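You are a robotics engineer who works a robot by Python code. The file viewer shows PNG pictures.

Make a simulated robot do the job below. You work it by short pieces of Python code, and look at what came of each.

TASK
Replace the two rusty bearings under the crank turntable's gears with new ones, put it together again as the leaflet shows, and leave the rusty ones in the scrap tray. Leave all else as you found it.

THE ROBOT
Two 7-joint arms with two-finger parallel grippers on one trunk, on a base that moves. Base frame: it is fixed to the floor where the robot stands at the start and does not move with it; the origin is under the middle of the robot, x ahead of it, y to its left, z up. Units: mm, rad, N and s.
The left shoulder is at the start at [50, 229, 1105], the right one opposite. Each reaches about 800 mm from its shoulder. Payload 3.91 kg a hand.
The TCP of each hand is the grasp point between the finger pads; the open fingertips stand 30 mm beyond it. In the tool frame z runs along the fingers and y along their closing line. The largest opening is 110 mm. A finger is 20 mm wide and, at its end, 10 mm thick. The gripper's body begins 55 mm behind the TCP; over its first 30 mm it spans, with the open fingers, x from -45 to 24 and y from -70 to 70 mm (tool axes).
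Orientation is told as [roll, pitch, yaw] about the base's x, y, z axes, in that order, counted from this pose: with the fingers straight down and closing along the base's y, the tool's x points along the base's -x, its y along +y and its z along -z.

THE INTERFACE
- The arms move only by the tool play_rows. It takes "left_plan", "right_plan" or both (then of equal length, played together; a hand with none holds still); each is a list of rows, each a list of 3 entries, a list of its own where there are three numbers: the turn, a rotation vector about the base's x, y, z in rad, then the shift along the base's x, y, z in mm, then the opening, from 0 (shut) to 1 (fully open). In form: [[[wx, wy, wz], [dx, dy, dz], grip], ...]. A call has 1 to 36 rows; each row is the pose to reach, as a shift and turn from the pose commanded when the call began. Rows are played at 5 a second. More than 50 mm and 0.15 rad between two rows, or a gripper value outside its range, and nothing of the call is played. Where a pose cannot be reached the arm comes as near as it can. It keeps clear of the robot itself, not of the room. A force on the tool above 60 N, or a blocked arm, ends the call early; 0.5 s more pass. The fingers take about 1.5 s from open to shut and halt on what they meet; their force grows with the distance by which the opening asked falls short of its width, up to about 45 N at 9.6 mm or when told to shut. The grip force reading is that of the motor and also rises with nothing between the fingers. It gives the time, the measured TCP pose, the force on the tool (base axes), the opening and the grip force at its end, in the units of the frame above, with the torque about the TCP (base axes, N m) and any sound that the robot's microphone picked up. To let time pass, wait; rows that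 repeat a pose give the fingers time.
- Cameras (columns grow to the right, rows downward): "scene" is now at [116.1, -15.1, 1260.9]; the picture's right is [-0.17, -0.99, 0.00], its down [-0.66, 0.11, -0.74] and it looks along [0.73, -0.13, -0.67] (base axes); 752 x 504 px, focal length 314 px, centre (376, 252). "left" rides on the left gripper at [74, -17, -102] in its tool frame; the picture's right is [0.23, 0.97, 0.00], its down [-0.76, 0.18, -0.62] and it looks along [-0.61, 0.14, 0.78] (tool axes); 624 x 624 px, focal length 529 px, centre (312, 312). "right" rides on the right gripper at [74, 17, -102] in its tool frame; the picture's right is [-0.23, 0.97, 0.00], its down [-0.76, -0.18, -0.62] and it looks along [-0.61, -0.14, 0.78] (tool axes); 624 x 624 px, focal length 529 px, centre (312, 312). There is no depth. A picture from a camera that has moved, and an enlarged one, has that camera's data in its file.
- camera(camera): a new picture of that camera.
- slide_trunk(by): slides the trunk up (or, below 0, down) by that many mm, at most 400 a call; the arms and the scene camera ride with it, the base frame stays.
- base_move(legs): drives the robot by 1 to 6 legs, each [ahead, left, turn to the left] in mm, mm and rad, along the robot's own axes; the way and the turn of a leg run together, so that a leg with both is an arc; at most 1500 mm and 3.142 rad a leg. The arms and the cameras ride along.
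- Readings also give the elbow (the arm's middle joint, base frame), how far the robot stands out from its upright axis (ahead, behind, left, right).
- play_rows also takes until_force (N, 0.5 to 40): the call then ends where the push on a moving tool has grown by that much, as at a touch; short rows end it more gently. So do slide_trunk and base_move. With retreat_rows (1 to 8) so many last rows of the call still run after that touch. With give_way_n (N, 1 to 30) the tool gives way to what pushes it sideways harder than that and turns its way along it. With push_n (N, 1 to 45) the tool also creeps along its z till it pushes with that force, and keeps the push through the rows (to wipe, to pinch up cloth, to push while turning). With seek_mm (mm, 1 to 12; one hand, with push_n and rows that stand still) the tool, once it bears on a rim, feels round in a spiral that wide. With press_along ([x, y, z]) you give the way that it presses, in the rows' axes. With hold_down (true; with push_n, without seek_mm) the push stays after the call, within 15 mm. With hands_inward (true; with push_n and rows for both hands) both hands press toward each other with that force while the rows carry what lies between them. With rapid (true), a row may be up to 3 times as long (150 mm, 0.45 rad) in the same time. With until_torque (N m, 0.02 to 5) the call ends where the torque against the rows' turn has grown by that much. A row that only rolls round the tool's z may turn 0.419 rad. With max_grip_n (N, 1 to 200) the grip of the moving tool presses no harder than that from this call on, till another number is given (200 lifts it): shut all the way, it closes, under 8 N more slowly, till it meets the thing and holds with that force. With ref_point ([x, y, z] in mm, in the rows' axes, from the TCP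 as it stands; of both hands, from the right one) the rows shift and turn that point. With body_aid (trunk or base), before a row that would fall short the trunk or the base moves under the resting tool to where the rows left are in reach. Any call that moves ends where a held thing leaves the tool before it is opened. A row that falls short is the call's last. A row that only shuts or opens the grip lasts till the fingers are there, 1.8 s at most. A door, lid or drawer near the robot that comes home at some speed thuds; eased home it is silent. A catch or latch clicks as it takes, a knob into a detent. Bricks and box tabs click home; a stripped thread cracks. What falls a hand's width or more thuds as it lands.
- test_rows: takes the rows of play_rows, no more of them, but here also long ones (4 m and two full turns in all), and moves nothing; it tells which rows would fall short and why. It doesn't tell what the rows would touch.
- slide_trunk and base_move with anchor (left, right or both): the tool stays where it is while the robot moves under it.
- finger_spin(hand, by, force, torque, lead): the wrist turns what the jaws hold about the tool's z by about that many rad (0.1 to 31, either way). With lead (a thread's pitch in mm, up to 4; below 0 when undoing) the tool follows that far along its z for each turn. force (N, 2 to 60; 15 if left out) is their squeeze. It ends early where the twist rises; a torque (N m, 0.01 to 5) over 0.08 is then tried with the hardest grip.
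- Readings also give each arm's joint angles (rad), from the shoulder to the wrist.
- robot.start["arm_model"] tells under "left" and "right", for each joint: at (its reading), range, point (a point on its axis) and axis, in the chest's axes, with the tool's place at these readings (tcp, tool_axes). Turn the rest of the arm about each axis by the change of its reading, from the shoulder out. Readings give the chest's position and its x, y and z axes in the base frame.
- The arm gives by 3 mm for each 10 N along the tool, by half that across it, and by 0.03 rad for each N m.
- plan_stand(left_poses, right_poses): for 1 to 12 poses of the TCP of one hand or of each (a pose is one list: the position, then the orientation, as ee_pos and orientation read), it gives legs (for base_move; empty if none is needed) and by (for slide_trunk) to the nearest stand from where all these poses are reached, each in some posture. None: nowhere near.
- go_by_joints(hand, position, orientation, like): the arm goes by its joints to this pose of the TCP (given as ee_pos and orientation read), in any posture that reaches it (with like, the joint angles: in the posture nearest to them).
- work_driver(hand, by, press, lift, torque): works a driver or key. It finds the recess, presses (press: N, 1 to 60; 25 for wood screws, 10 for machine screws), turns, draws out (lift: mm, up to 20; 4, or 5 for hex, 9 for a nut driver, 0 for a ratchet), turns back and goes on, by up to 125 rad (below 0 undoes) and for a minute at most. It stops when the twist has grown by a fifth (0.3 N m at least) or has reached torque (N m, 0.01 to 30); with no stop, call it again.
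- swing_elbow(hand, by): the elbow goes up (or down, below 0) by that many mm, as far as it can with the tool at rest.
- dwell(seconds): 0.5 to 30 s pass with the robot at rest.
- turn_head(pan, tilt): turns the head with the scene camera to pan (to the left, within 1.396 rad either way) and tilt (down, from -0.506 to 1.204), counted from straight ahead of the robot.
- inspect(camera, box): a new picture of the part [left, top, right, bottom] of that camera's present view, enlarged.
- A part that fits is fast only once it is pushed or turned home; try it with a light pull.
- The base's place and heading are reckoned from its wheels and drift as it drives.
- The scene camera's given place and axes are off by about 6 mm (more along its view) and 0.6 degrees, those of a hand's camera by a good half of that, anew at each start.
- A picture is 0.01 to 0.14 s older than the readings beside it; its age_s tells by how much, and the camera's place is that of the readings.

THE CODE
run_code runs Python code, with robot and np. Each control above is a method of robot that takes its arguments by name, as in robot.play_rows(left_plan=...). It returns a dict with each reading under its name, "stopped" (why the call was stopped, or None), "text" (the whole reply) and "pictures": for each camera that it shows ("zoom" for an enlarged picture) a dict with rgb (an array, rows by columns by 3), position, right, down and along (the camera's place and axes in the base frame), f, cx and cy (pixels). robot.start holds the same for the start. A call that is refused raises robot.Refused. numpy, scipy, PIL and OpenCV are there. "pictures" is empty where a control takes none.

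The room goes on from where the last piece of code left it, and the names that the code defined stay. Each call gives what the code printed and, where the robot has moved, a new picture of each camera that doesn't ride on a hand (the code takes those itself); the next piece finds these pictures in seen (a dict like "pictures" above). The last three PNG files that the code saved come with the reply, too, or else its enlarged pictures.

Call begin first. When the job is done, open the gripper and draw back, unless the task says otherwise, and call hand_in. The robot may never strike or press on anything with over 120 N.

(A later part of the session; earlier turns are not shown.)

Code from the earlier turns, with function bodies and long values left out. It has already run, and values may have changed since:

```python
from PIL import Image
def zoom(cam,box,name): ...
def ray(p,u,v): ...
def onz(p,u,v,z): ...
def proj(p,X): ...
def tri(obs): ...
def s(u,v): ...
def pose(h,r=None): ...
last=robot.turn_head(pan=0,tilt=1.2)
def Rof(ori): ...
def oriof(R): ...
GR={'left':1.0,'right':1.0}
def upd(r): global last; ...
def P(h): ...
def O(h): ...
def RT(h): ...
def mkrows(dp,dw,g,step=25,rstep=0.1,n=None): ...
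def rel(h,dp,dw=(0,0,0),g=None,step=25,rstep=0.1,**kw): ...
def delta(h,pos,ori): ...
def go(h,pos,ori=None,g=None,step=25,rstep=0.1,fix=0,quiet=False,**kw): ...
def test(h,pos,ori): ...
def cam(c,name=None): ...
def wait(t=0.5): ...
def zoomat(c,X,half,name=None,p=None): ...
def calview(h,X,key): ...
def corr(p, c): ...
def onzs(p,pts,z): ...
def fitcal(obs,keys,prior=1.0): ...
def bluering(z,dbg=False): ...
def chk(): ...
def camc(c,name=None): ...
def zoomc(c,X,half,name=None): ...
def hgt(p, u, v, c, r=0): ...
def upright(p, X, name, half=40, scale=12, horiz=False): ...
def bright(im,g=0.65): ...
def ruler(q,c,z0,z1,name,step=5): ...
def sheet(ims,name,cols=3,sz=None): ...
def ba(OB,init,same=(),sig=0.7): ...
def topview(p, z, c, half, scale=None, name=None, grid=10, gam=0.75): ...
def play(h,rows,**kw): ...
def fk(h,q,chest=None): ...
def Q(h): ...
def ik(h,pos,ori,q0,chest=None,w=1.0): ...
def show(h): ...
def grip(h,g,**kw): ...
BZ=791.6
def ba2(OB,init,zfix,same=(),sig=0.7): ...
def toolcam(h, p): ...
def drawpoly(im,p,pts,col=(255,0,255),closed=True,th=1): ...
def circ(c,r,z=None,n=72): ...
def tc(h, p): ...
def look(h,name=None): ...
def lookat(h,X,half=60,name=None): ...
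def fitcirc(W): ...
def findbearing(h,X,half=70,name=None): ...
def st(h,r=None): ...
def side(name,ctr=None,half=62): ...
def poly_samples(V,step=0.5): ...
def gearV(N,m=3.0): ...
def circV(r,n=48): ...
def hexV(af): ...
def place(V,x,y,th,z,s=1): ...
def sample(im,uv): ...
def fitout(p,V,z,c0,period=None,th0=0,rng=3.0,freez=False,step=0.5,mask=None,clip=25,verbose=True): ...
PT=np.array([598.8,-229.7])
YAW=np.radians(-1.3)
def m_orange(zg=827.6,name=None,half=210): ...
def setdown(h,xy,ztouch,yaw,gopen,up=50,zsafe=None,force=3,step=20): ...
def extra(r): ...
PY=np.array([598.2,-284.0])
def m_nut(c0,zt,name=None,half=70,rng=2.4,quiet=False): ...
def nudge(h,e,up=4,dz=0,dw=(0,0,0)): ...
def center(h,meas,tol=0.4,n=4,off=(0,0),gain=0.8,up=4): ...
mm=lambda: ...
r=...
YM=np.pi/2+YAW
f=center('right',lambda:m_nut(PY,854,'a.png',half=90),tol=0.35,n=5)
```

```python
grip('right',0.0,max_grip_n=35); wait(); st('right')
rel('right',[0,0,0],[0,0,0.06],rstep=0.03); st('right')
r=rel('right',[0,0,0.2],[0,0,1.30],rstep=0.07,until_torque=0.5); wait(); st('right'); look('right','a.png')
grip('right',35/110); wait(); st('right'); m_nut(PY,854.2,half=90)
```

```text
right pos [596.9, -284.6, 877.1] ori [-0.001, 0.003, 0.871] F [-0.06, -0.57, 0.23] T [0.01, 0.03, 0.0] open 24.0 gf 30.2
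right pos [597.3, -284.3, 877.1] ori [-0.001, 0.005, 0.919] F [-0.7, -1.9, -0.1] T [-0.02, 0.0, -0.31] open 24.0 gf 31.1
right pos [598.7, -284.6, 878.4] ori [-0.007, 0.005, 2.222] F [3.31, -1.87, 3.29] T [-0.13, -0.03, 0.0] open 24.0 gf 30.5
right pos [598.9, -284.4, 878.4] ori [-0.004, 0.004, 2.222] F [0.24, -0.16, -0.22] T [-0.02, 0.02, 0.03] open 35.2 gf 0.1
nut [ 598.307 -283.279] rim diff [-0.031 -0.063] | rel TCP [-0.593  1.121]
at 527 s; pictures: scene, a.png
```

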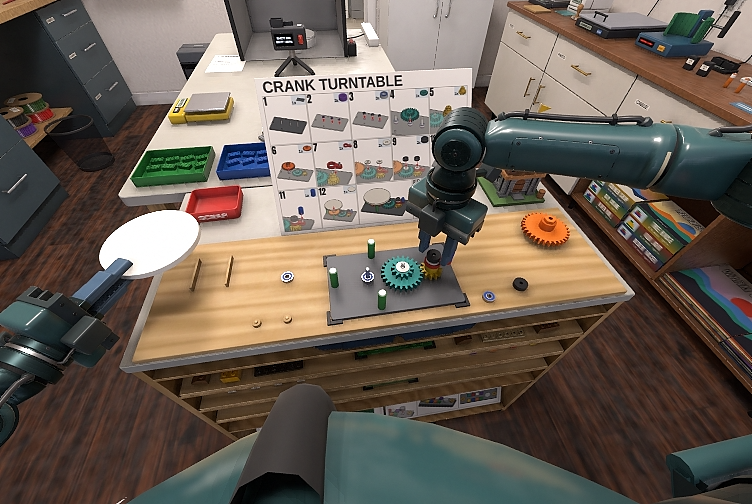

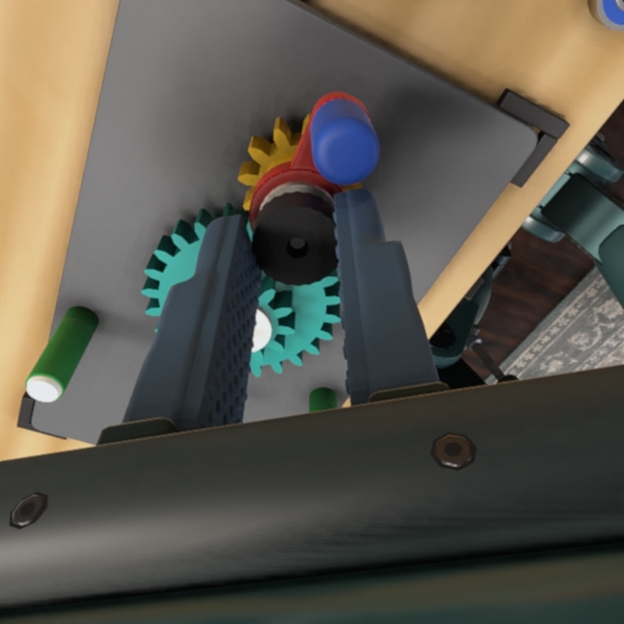

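```python
SW=1.36
def F(h='right'): return np.array(last.get(h+'_mean force',last[h+'_ft_force']))
def TQ(h='right'): return np.array(last[h+'_wrist_torque'])
def stroke_out(gf=14,dz=SW/2/np.pi):
    r=rel('right',[0,0,0],[0,0,-SW],rstep=0.14)
    if r['stopped']: return False
    grip('right',0.0,max_grip_n=gf)
    r=rel('right',[0,0,dz],[0,0,SW],rstep=0.12)
    print(P('right'),O('right'),F(),TQ(),last['right_opening'])
    return not r['stopped'] and np.linalg.norm(F())<12
TURN_Y=1.36
for i in range(16):
    ok=stroke_out(); TURN_Y+=SW
    if not ok: break
    grip('right',35/110)
wait(); print(TURN_Y); m_nut(PY,854+TURN_Y/6.283,'a.png',half=90); zoom('scene',[375,235,475,302],'b.png');
```

```text
[ 597.5 -284.6  877.2] [-0.003  0.004  2.228] [ 2.7 -0.3 -0.8] [-0.01 -0.06 -0.02] 24.8
[ 598.2 -284.9  877.3] [-0.006  0.005  2.226] [2.5 0.2 0.5] [ 0.04  0.02 -0.01] 24.5
[ 596.8 -285.1  877.7] [-0.002  0.002  2.228] [0.9 0.4 0.6] [ 0.05 -0.11 -0.03] 24.9
[ 598.5 -284.2  878.2] [-0.002  0.002  2.232] [ 0.3 -0.3 -0.5] [ 0.02  0.08 -0.04] 24.5
[ 597.  -283.7  879.6] [-0.003  0.001  2.227] [ 0.   0.8 -1.1] [0.   0.   0.03] 24.8
[ 597.5 -284.2  878.6] [-0.003  0.006  2.231] [ 0.3 -0.7  3.1] [ 0.    0.   -0.03] 24.7
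[ 597.1 -284.2  877.2] [-0.009  0.005  2.232] [ 5.2 -0.8  1.3] [-0.07 -0.09  0.  ] 23.8
[ 595.2 -283.7  879.2] [-0.005  0.004  2.226] [-0.7  1.5  0.2] [-0.06  0.04 -0.04] 25.0
[ 596.8 -283.5  879.3] [-0.005  0.004  2.23 ] [ 3.1 -1.6 -0.1] [-0.1  -0.05  0.  ] 24.1
[ 597.4 -284.5  878.4] [-0.007  0.005  2.227] [ 2.2  0.5 -0.8] [-0.02  0.   -0.02] 24.8
[ 598.2 -285.8  878.8] [-0.006  0.004  2.228] [ 2.5 -0.3 -0.5] [-0.07  0.01 -0.03] 24.9
[ 597.3 -285.2  880. ] [-0.002  0.004  2.228] [ 2.2  1.4 -0.1] [ 0.03 -0.11 -0.03] 24.3
[ 597.6 -284.5  880.8] [0.    0.007 2.231] [ 1.4 -2.2  0.2] [-0.01 -0.11 -0.03] 24.8
[ 597.  -283.7  880. ] [-0.004  0.003  2.229] [ 3.   0.4 -2. ] [-0.01 -0.14  0.  ] 24.5
[ 597.1 -284.3  879.8] [-0.006  0.004  2.231] [3.3 0.4 0. ] [-0.03  0.01  0.  ] 25.0
[ 597.2 -284.7  880.8] [-0.006  0.     2.223] [-1.1 -0.9 -0.6] [-0.01  0.    0.02] 24.5
23.119999999999994
nut [ 597.372 -283.865] rim diff [-0.013 -0.049] | rel TCP [0.072 0.735]
at 640 s; pictures: scene, a.png, b.png
```

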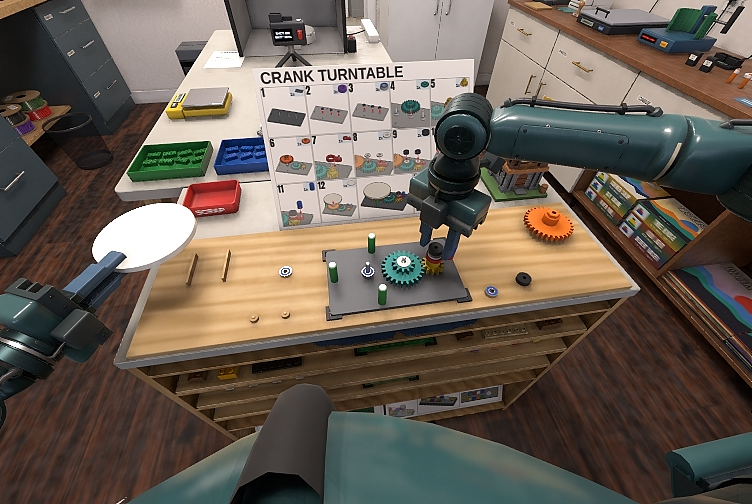

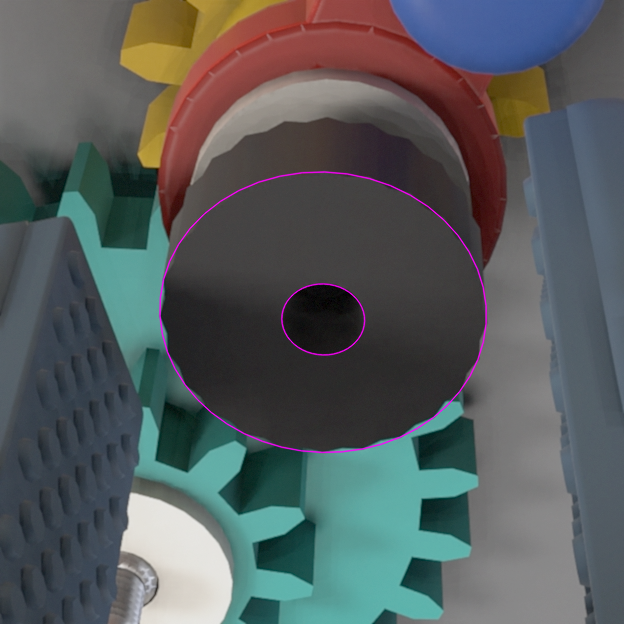

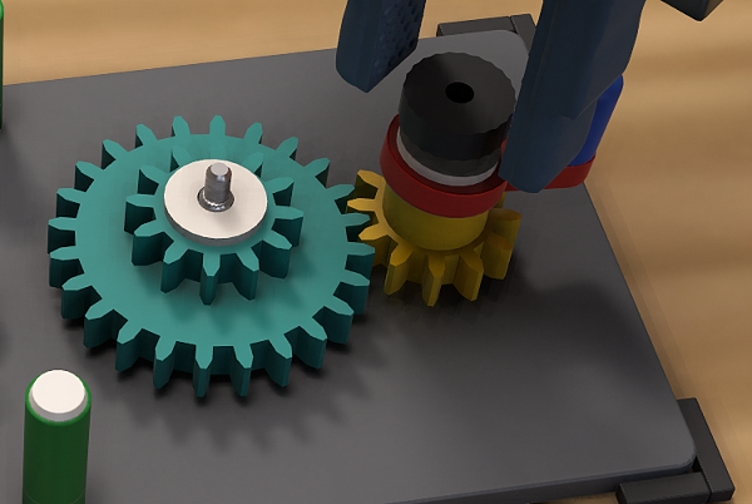

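```python
for i in range(3):
    ok=stroke_out(); TURN_Y+=SW
    if i<2: grip('right',35/110)
wait(); st('right')
r=rel('right',[0,0,5],step=0.7,until_force=2.0); wait(); st('right'); show('right'); st('left')
zoom('scene',[375,235,475,302],'b.png');
```

```text
[ 597.  -283.7  879.5] [-0.002  0.002  2.226] [-0.6  1.3 -1.6] [-0.03  0.05 -0.02] 24.3
[ 596.4 -285.8  880.3] [-0.003  0.011  2.226] [ 1.4 -1.2  1.6] [-0.04 -0.06  0.01] 25.1
[ 595.9 -283.   881.9] [-0.003  0.     2.231] [-0.5 -0.1  0.3] [-0.02 -0.04  0.04] 24.2
right pos [595.9, -283.0, 881.6] ori [-0.003, 0.0, 2.229] F [-0.1, -0.45, -0.45] T [0.02, -0.01, -0.01] open 24.2 gf 11.8
right pos [596.1, -284.7, 884.1] ori [-0.002, 0.0, 2.227] F [0.16, -0.1, -0.31] T [-0.01, 0.0, 0.04] open 24.2 gf 11.9
right [ 1.501  0.782 -1.581  1.813  1.506 -1.522 -1.192] elbow [428.2, -529.4, 1090.7] chest z 1107.5
left pos [585.8, 198.5, 903.0] ori [1.574, -0.006, -2.011] F [0.26, 0.28, -0.95] T [0.03, 0.07, -0.04] open 9.2 gf 37.3
at 664 s; pictures: scene, b.png
```

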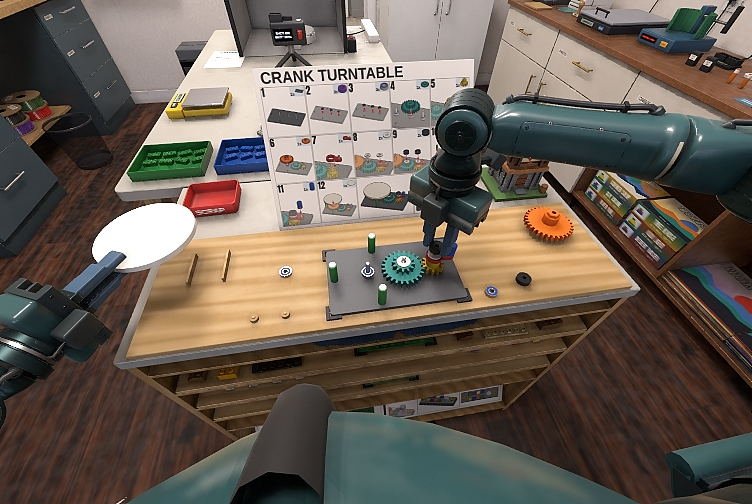

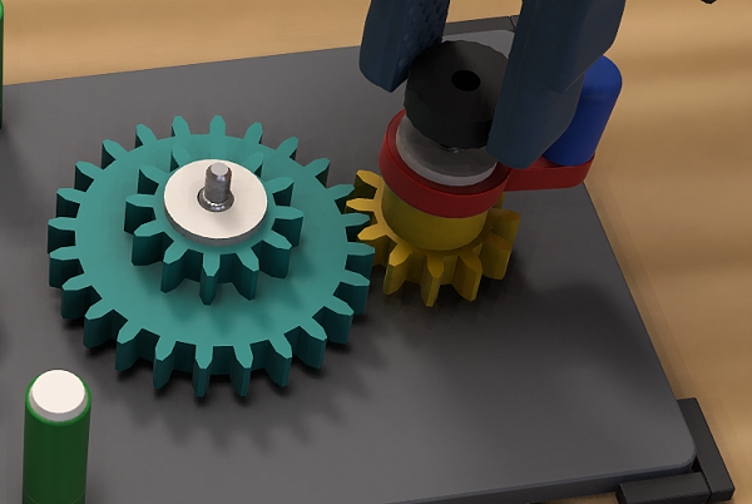

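```python
r=rel('right',[0,0,12],step=1.5,until_force=2.5,max_grip_n=20); st('right')
if not r['stopped']:
    rel('right',[0,0,22],step=8)
    go('right',[640,-390,915],[0,0,1.1],step=20,quiet=True)
    f=m_nut(P('right')[:2],P('right')[2]-22.3,half=90)
    setdown('right',[680,-390],826,0,38,up=40)
    NUT2=m_nut([680,-390],BZ+12.2,'a.png')
    go('right',[660,-370,915],[0,0,0.5],step=20,quiet=True)
    go('right',[*PY,905],[0,0,YM],step=20,quiet=True); wait()
    W1=lookat('right',[*PY,842],80,'b.png')
```

```text
right pos [595.9, -283.9, 898.1] ori [-0.002, 0.0, 2.227] F [0.4, -0.4, 0.1] T [0.04, 0.01, -0.01] open 24.2 gf 17.3
nut [ 639.935 -388.788] rim diff [0.036 0.013] | rel TCP [ 0.135 -0.188]
   > stopped in row 9 (right hand): touch
right pos [680.1, -390.7, 828.0] ori [0.006, -0.005, 0.002] F [0.0, -0.3, -0.5] T [0.0, -0.01, 0.01] open 24.2 gf 17.6
nut [ 680.421 -389.801] rim diff [-0.012 -0.005] | rel TCP [ 0.721 -0.301]
at 687 s; pictures: scene, a.png, b.png
```

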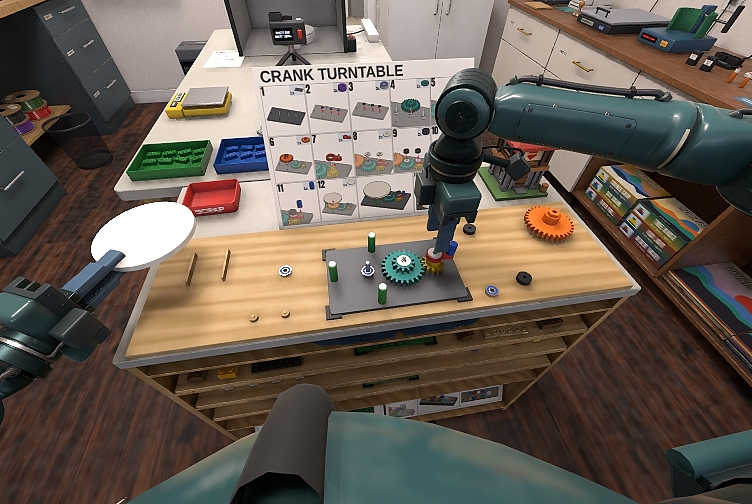

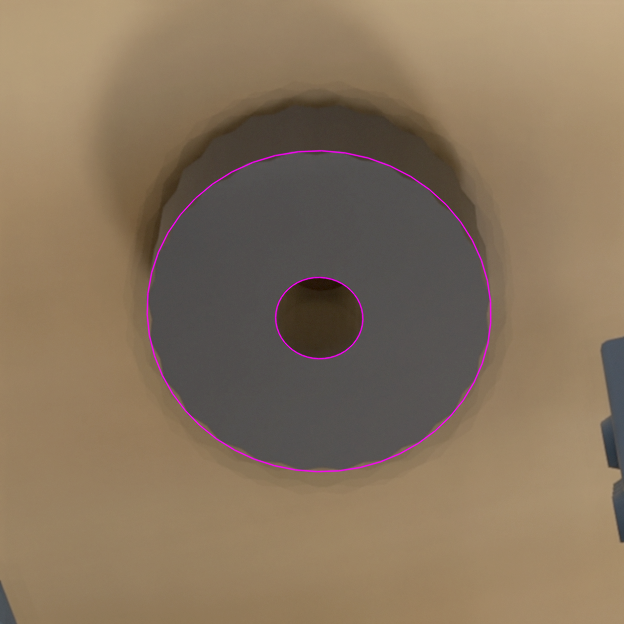

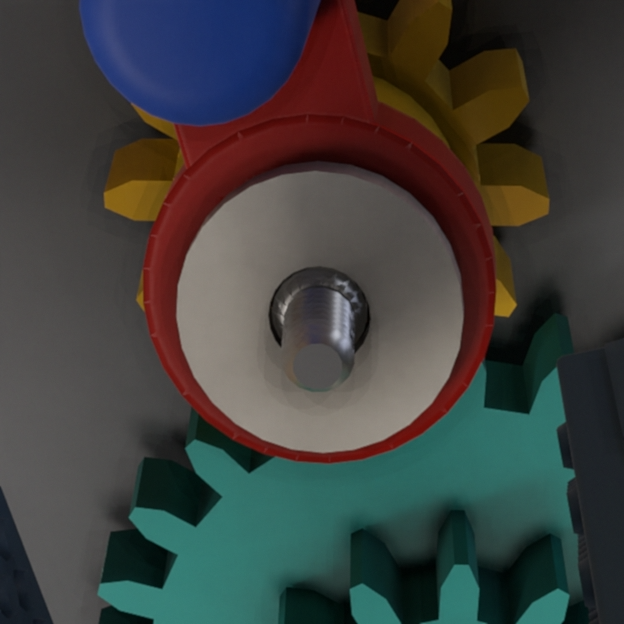

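```python
def m_circ(c0,zt,radii,name=None,half=80,rng=2.4,h='right',label='circ',freez=False,quiet=False):
    z=lookat(h,[*c0[:2],zt],half)
    f=fitout(z,circV(radii[0]),zt,c0,rng=rng,step=0.4,verbose=False,freez=freez)
    if name:
        im=bright(z['rgb']).copy()
        for r_ in radii: drawpoly(im,z,place(circV(r_),*f))
        Image.fromarray(im).save(name)
    if not quiet: print(label,f[:2],round(f[3],2),'| rel TCP',f[:2]-P(h)[:2],round(f[3]-P(h)[2],2))
    return f
f=m_circ(PY,840.5,[12,4.2],'a.png',label='washer')
go('right',[f[0],f[1],885],[0,0,YM],g=15/110,step=6,quiet=True); wait()
r=rel('right',[0,0,-18],step=0.8,until_force=2); st('right'); wait(); st('right')
look('right','b.png');
```

```text
washer [ 598.151 -282.449] 840.5 | rel TCP [-0.349 -0.949] -63.3
   > stopped in row 23 (right hand): touch
right pos [599.3, -283.8, 869.0] ori [0.001, 0.003, 1.548] F [0.2, -0.2, 1.0] T [0.02, 0.02, 0.04] open 15.2 gf 0.0
right pos [599.3, -283.8, 869.0] ori [0.0, 0.002, 1.547] F [0.08, -0.27, 0.24] T [-0.02, 0.01, -0.02] open 15.2 gf 0.0
at 695 s; pictures: scene, a.png, b.png
```

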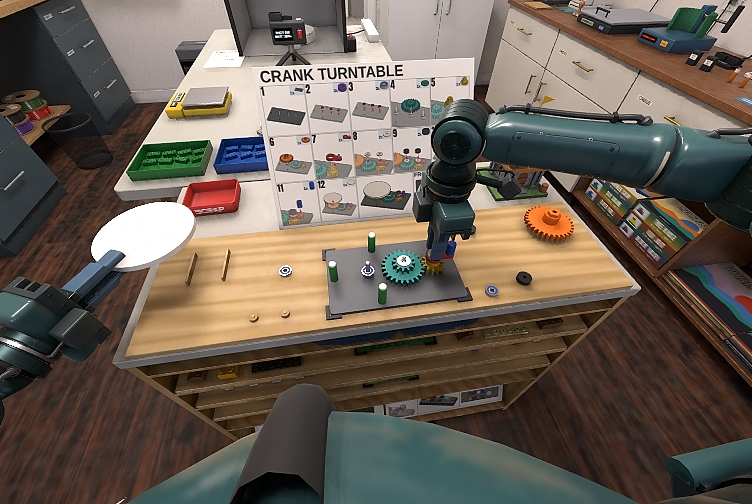

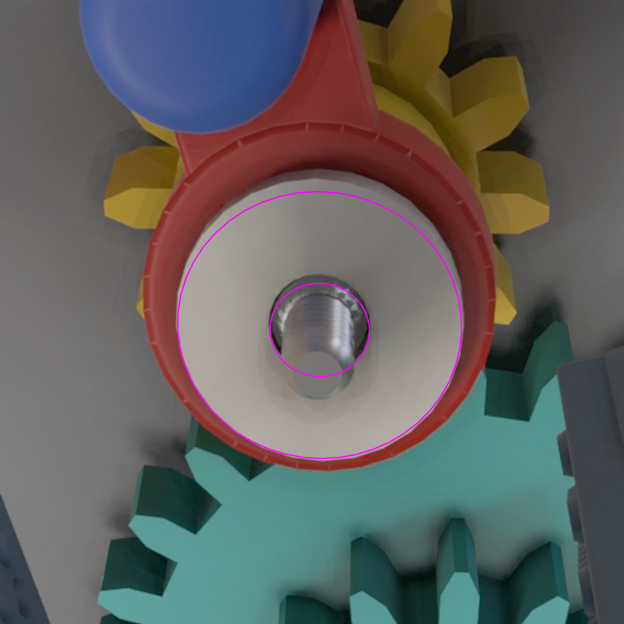

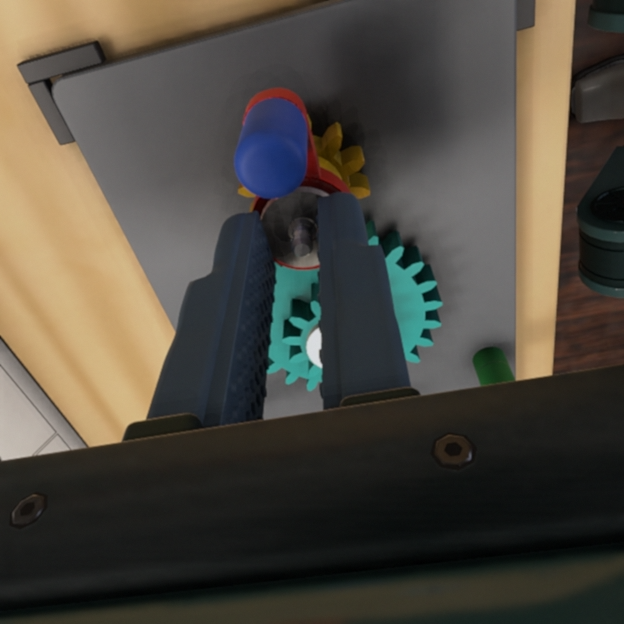

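```python
rel('right',[0,0,6],step=2); grip('right',28/110); wait()
def m_tip(c0,zt,name=None,half=50,rng=2.4,r=2.0): return m_circ(c0,zt,[r,3],name,half,rng,label='stud tip')
f=m_tip(PY,849.5,'a.png'); f2=m_circ(PY,839.5,[12,4.2],'b.png',label='washer',half=90)
zoom('scene',[405,230,475,277],'c.png');
```

```text
stud tip [ 597.941 -283.349] 849.5 | rel TCP [-1.459 -0.349] -26.3
washer [ 598.254 -282.618] 839.5 | rel TCP [-1.146  0.382] -36.3
at 697 s; pictures: scene, a.png, b.png, c.png
```

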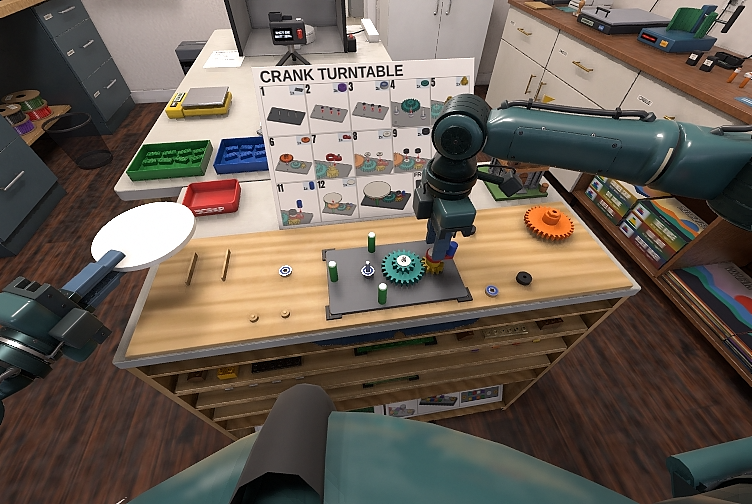

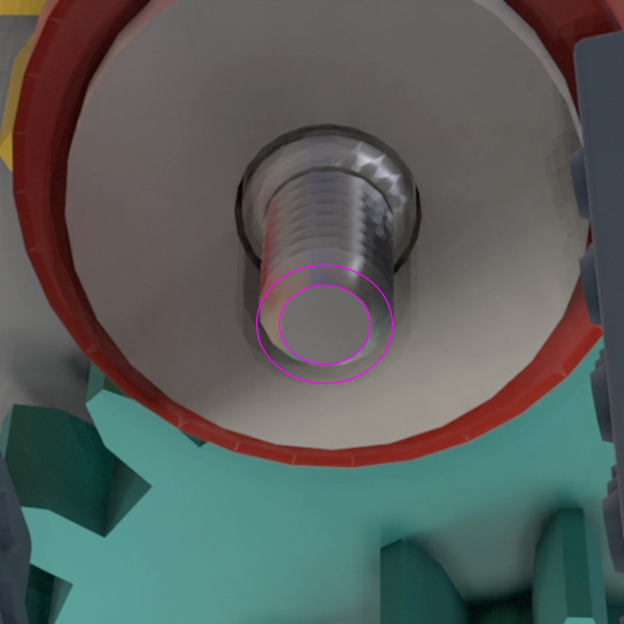

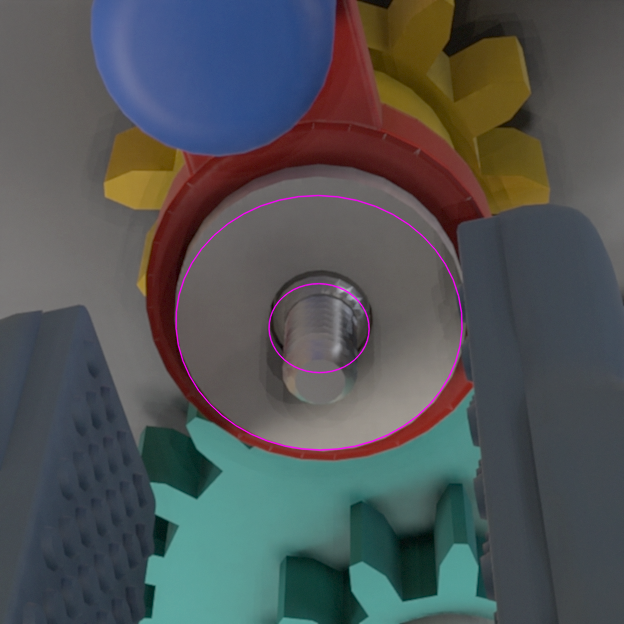

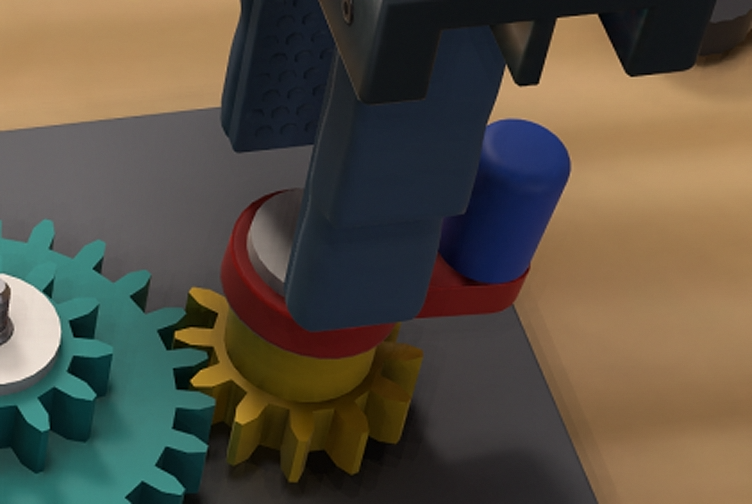

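```python
f=center('right',lambda:m_tip(PY,849.5),tol=0.5,n=4,up=3)
r=rel('right',[0,0,-11.5],step=0.6,until_force=2); st('right'); wait(); st('right')
m_tip(PY,849.5); m_circ(PY,839,[12,4.2],'a.png',label='washer',half=90); zoom('scene',[405,230,475,277],'b.png');
```

```text
stud tip [ 597.95  -283.352] 849.5 | rel TCP [-1.45  -0.352] -26.3
stud tip [ 597.053 -283.57 ] 849.5 | rel TCP [0.053 0.33 ] -26.6
   > stopped in row 18 (right hand): touch
right pos [596.5, -284.3, 866.4] ori [0.0, 0.002, 1.547] F [0.0, 0.5, -0.6] T [0.02, 0.03, 0.02] open 28.4 gf 0.2
right pos [596.4, -284.2, 866.4] ori [0.0, 0.002, 1.547] F [-0.38, 0.3, 0.12] T [0.0, 0.0, -0.03] open 28.4 gf 0.1
stud tip [ 596.702 -283.612] 849.5 | rel TCP [0.302 0.588] -16.9
washer [ 596.525 -283.656] 839.0 | rel TCP [0.125 0.544] -27.4
at 703 s; pictures: scene, a.png, b.png
```

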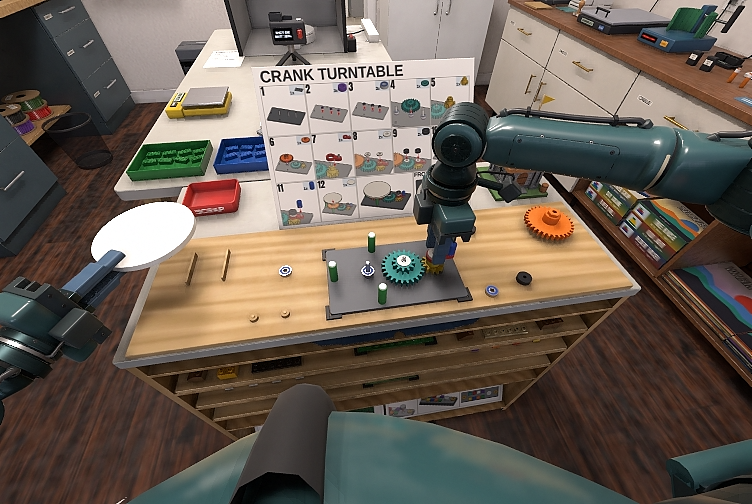

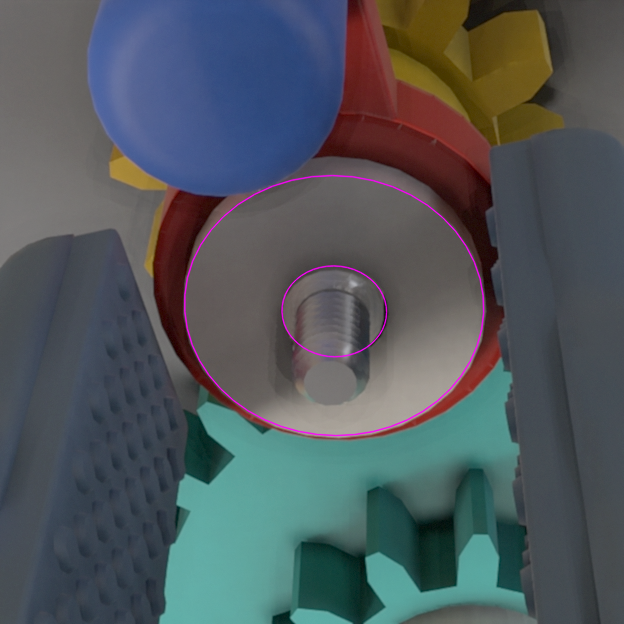

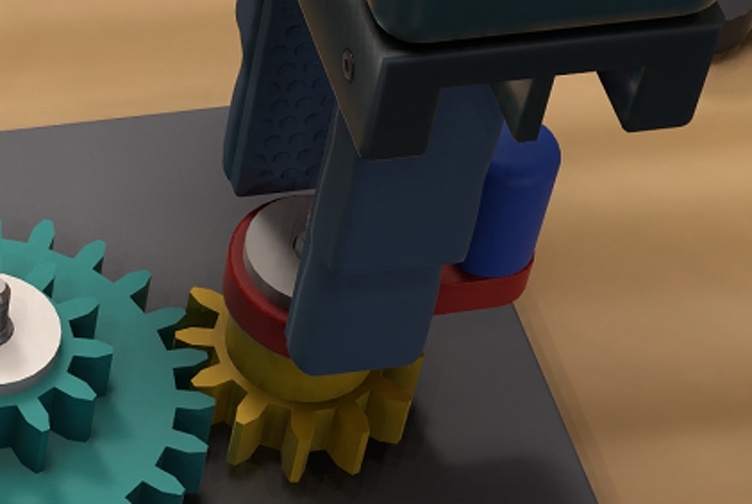

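```python
grip('right',0.0,max_grip_n=15); wait(); st('right')
r=rel('right',[0,0,16],step=1.0,until_force=2.5); wait(); st('right')
m_circ(P('right'),P('right')[2]-27.4,[12,4.2],'a.png',label='washer',half=90); zoom('scene',[405,230,475,277],'b.png');
```

```text
right pos [596.4, -284.2, 866.4] ori [0.0, 0.002, 1.547] F [-0.05, 0.02, 0.05] T [0.01, -0.02, 0.01] open 23.4 gf 12.3
right pos [597.1, -283.5, 883.5] ori [-0.001, 0.003, 1.547] F [0.29, -0.03, 0.01] T [0.0, -0.02, -0.01] open 23.4 gf 12.0
washer [ 597.706 -283.009] 856.1 | rel TCP [0.606 0.491] -27.4
at 708 s; pictures: scene, a.png, b.png
```

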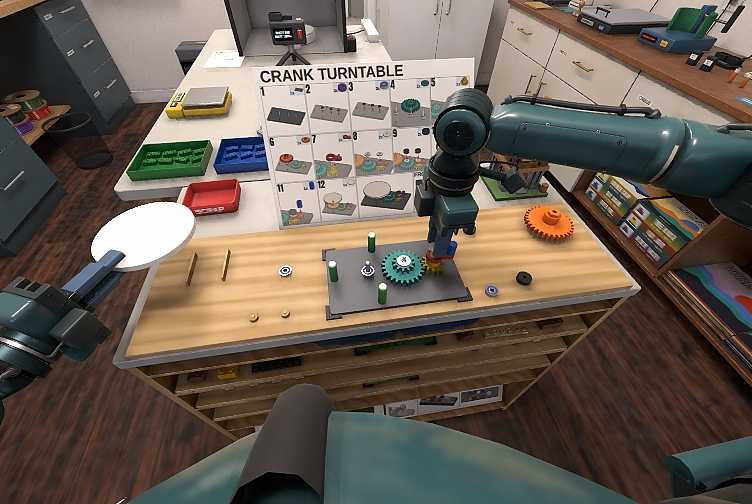

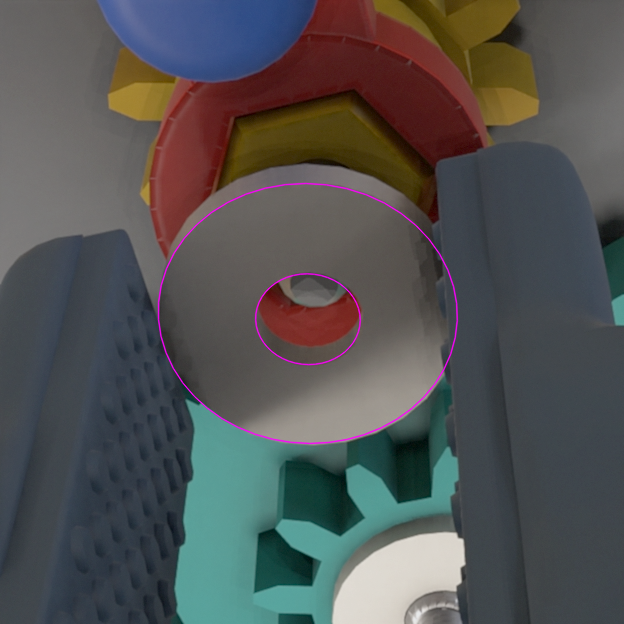

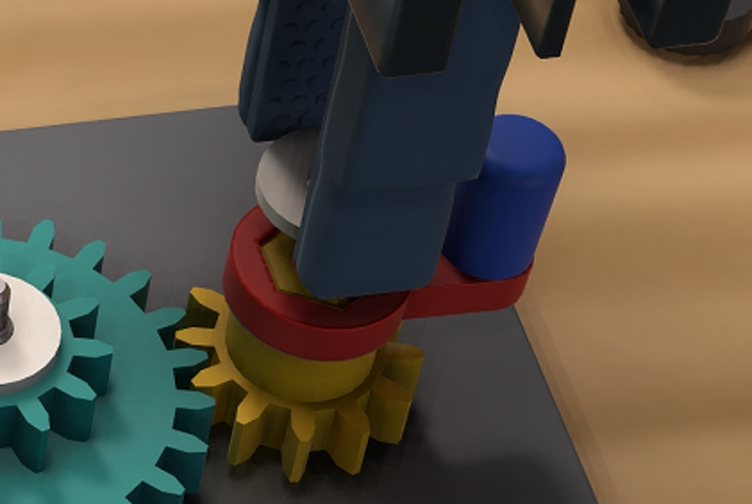

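```python
rel('right',[0,0,30],step=8)
test('right',[546,28,830],[0,0,YM])
PG1=np.array([546.,-21]);PG2=np.array([547.2,28.2])
go('right',[560,-60,912],[0,0,YM],step=18,quiet=True)
go('right',[546,-15,880],[0,0,YM],step=12,quiet=True); wait(); show('right')
Ga=lookat('right',[*PG1,802],50,'a.png')
go('right',[546,10,865],[0,0,YM-0.9],step=12,quiet=True); wait()
Gb=lookat('right',[*PG1,802],50,'b.png'); look('right','c.png');
```

```text
every row is in reach
right [ 1.492  0.009 -1.583  1.489  1.496 -1.548 -0.066] elbow [501.8, -310.3, 1077.1] chest z 1099.9
at 718 s; pictures: scene, a.png, b.png, c.png
```

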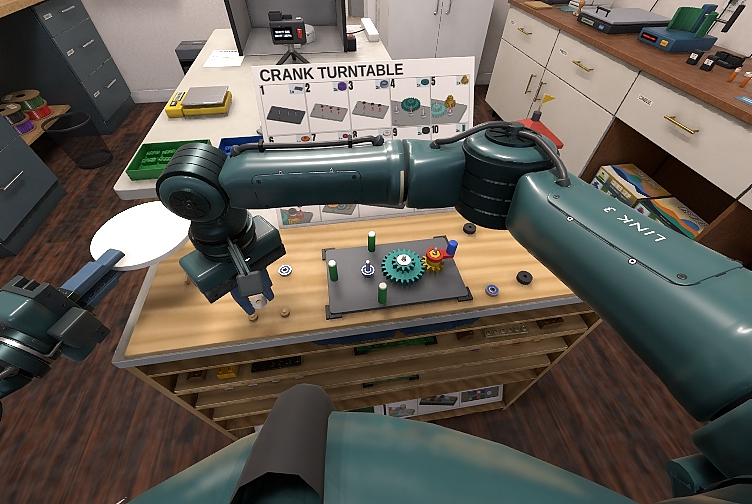

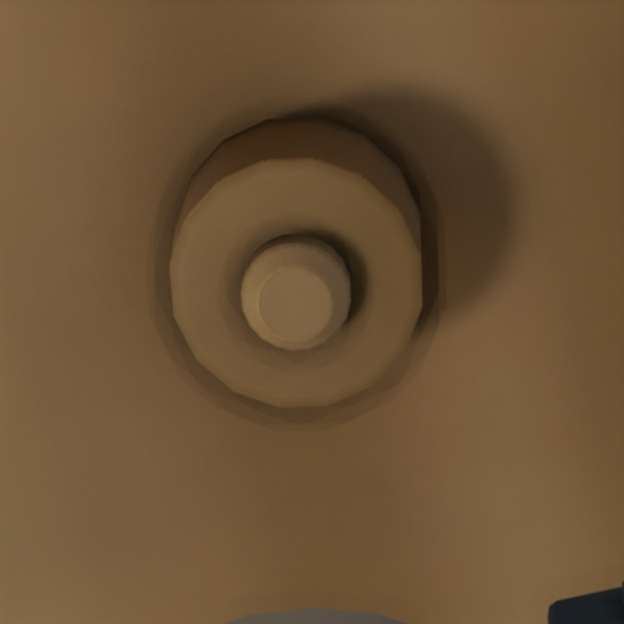

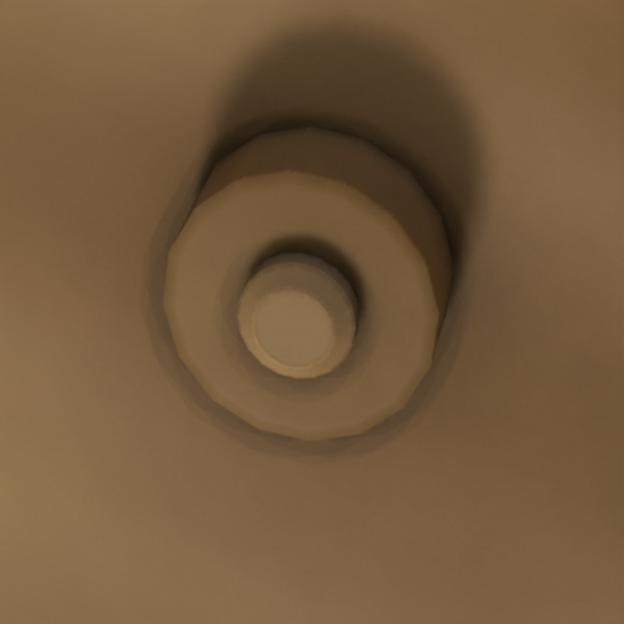

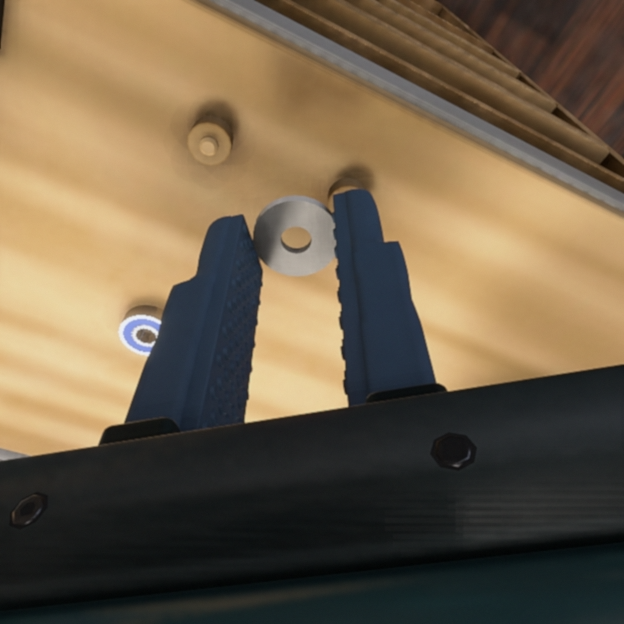

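```python
for z in (Ga,Gb): fitout(z,circV(7,16),799.6,PG1,period=np.pi/8,rng=2.4,freez=True); fitout(z,circV(6.95),799.6,PG1,rng=2.4)
def held_off(depth,radii,name=None,half=90):
    f=m_circ(P('right'),P('right')[2]-depth,radii,name,half=half,label='held',rng=1.8); return f[:2]-P('right')[:2]
go('right',[*PG1,868],[0,0,YM],step=12,quiet=True); wait()
off=held_off(27.4,[12,4.2])
f=center('right',lambda:m_circ(PG1,799.6,[6.95],'a.png',half=50,label='peg'),off=off,tol=0.5,n=3)
go('right',[P('right')[0],P('right')[1],838],None,step=5,until_force=2.5); wait()
look('right','b.png')
r=rel('right',[0,0,-11],step=0.8,until_force=2); wait(); st('right'); lookat('right',P('right')+[0,0,-27],80,'c.png');
```

```text
fit [546.835 -22.288] th deg 0.05 z 800.69 score 0.883
fit [546.967 -21.874] th deg 0.0 z 799.6 score 0.876
fit [546.895 -21.668] th deg -0.9 z 799.38 score 0.852
fit [546.797 -21.672] th deg 0.0 z 799.6 score 0.837
held [546.985 -19.566] 841.1 | rel TCP [0.485 0.434] -27.4
peg [547.699 -22.092] 799.6 | rel TCP [ 1.199 -2.092] -68.9
peg [546.693 -20.747] 799.6 | rel TCP [-0.107 -0.447] -67.4
peg [548.327 -21.482] 799.6 | rel TCP [1.027 0.218] -67.5
peg [547.191 -21.908] 799.6 | rel TCP [1.091 1.192] -68.8
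right pos [547.0, -23.2, 837.7] ori [-0.001, 0.006, 1.554] F [-0.5, -0.9, -0.4] T [0.0, 0.02, 0.01] open 23.3 gf 12.7
   > stopped in row 12 (right hand): touch
right pos [547.0, -22.6, 830.4] ori [0.001, 0.006, 1.552] F [-0.16, 0.56, 0.07] T [0.0, -0.03, 0.01] open 23.3 gf 13.8
at 731 s; pictures: scene, a.png, b.png, c.png
```

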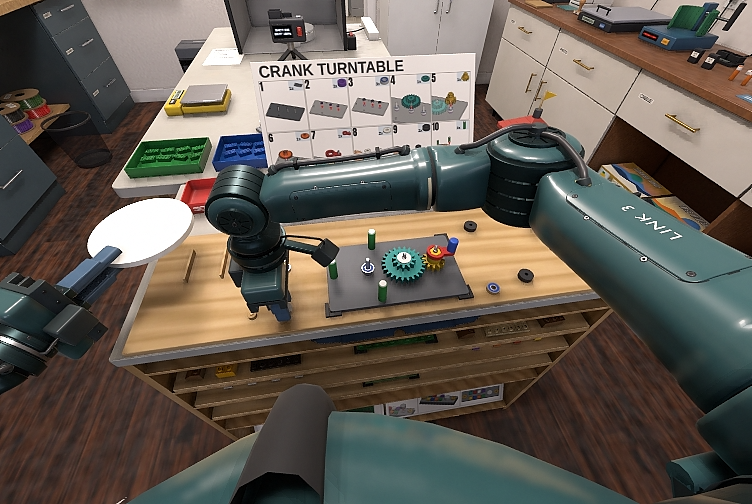

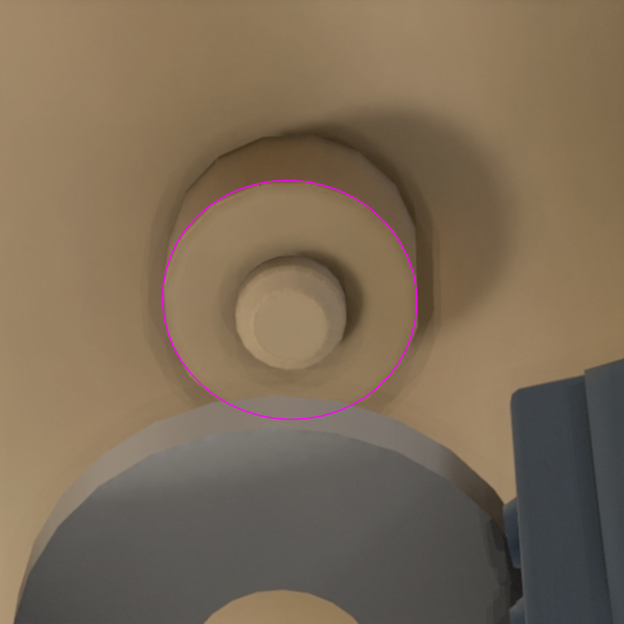

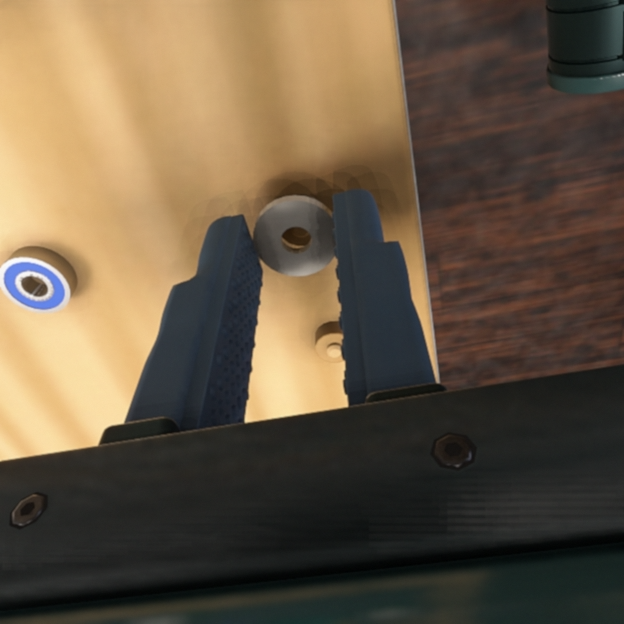

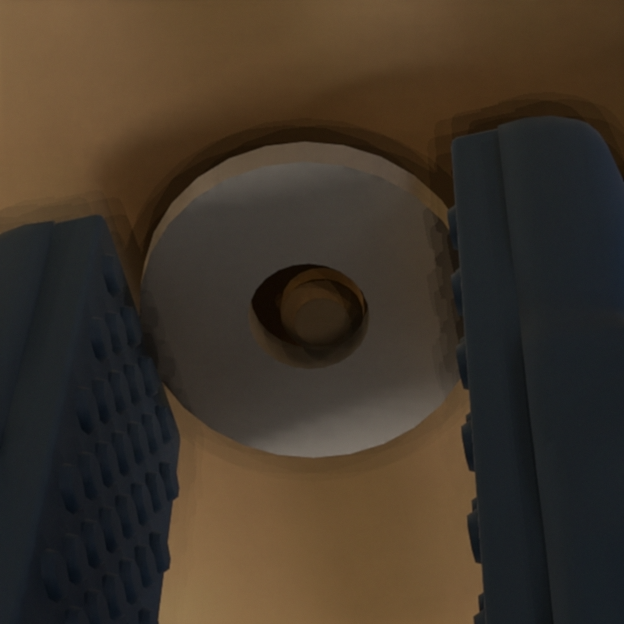

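```python
grip('right',32/110); wait(); rel('right',[0,0,35],step=7); wait()
WS1=m_circ(PG1,802.8,[12,4.2],'a.png',label='washer on peg',half=60)
go('right',[560,-60,905],[0,0,YM],step=18,quiet=True)
go('right',[*PT,900],[0,0,YM],step=18,quiet=True)
go('right',[*PT,872],[0,0,YM],step=8,quiet=True); wait()
f=center('right',lambda:m_circ(PT,829.5,[12,4.2],label='washer',half=85),tol=0.6,n=3)
r=rel('right',[0,0,-18],step=0.8,until_force=2); wait(); st('right')
m_circ(PT,P('right')[2]-27.3,[12,4.2],'b.png',label='washer',half=90); m_tip(PT,839);
```

```text
washer on peg [547.409 -22.016] 802.8 | rel TCP [-1.091 -1.216] -63.0
washer [ 598.513 -228.534] 829.5 | rel TCP [0.313 1.866] -41.7
washer [ 597.374 -228.635] 829.5 | rel TCP [ 0.774 -0.435] -41.6
washer [ 597.354 -228.54 ] 829.5 | rel TCP [ 0.454 -0.24 ] -41.4
   > stopped in row 23 (right hand): touch
right pos [598.9, -230.1, 856.0] ori [-0.001, 0.002, 1.544] F [0.04, 0.37, -0.27] T [0.03, 0.0, -0.01] open 31.9 gf 0.1
washer [ 598.781 -230.537] 828.7 | rel TCP [-0.119 -0.437] -27.3
stud tip [ 599.163 -230.267] 839.0 | rel TCP [ 0.263 -0.167] -17.0
at 749 s; pictures: scene, a.png, b.png
```

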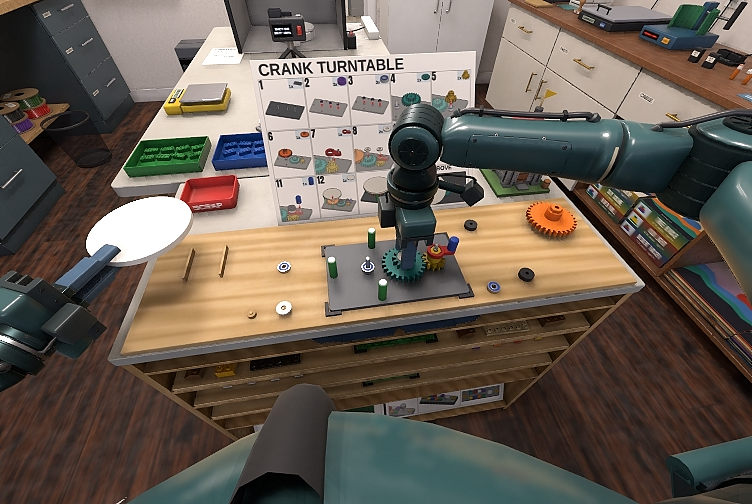

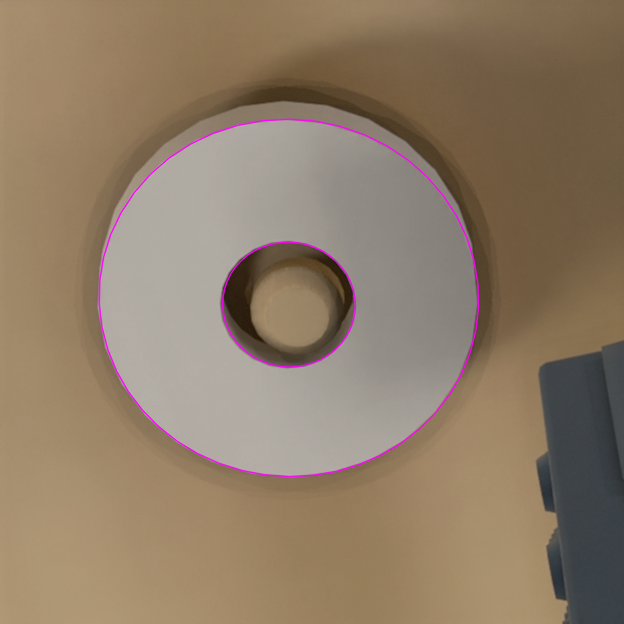

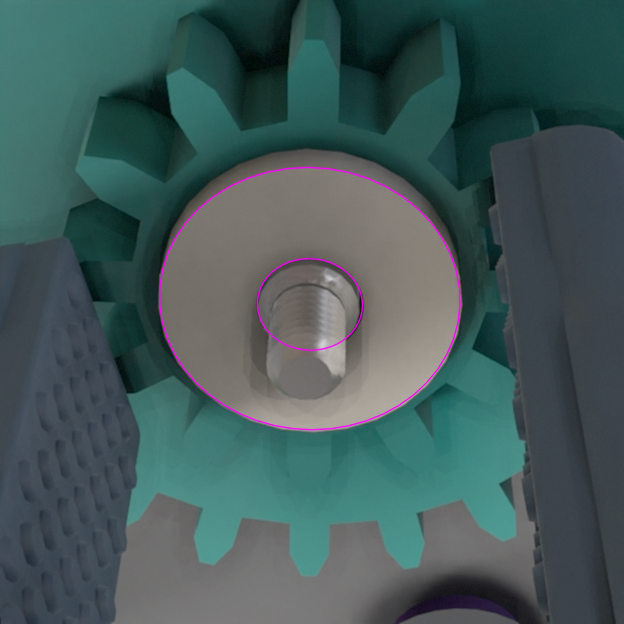

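```python
grip('right',0.0,max_grip_n=15); wait(); st('right')
r=rel('right',[0,0,16],step=1.0,until_force=2.5); wait(); st('right')
assert not r['stopped'] and 22<last['right_opening']<24.5
rel('right',[0,0,35],step=8); wait(); off=held_off(27.2,[12,4.2],'a.png')
rel('left',[15,35,0],step=10); show('left')
PG2=np.array([548.0,28.0])
go('right',[555,-10,905],[0,0,YM],step=18,quiet=True)
go('right',[*PG2,870],[0,0,YM],step=12,quiet=True); wait()
f=center('right',lambda:m_circ(PG2,799.6,[6.95],half=50,label='peg'),off=off,tol=0.6,n=3)
rel('right',[0,0,838-P('right')[2]],step=5,until_force=2.5); wait()
r=rel('right',[0,0,-11],step=0.8,until_force=2); wait(); st('right'); lookat('right',P('right')+[0,0,-27],80,'c.png');
```

```text
right pos [598.9, -230.1, 855.9] ori [-0.001, 0.002, 1.544] F [0.01, -0.35, -0.31] T [0.03, 0.0, 0.02] open 23.3 gf 12.7
right pos [596.4, -228.7, 872.4] ori [-0.001, 0.002, 1.544] F [-0.13, 0.16, 0.04] T [0.01, -0.02, 0.02] open 23.3 gf 12.7
held [ 599.512 -228.15 ] 879.1 | rel TCP [ 0.512 -0.35 ] -27.2
left [ 0.84   1.536 -1.522  2.025 -1.655 -0.611  1.342] elbow [214.1, 438.6, 1072.0] chest z 1093.2
peg [548.002  30.025] 799.6 | rel TCP [1.102 1.025] -72.3
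peg [547.785  29.417] 799.6 | rel TCP [ 0.985 -0.083] -71.7
   > stopped in row 14 (right hand): touch
right pos [548.0, 28.4, 828.0] ori [0.001, 0.001, 1.547] F [-0.18, 0.06, 0.62] T [0.01, 0.01, 0.01] open 23.3 gf 13.2
at 770 s; pictures: scene, a.png, c.png
```

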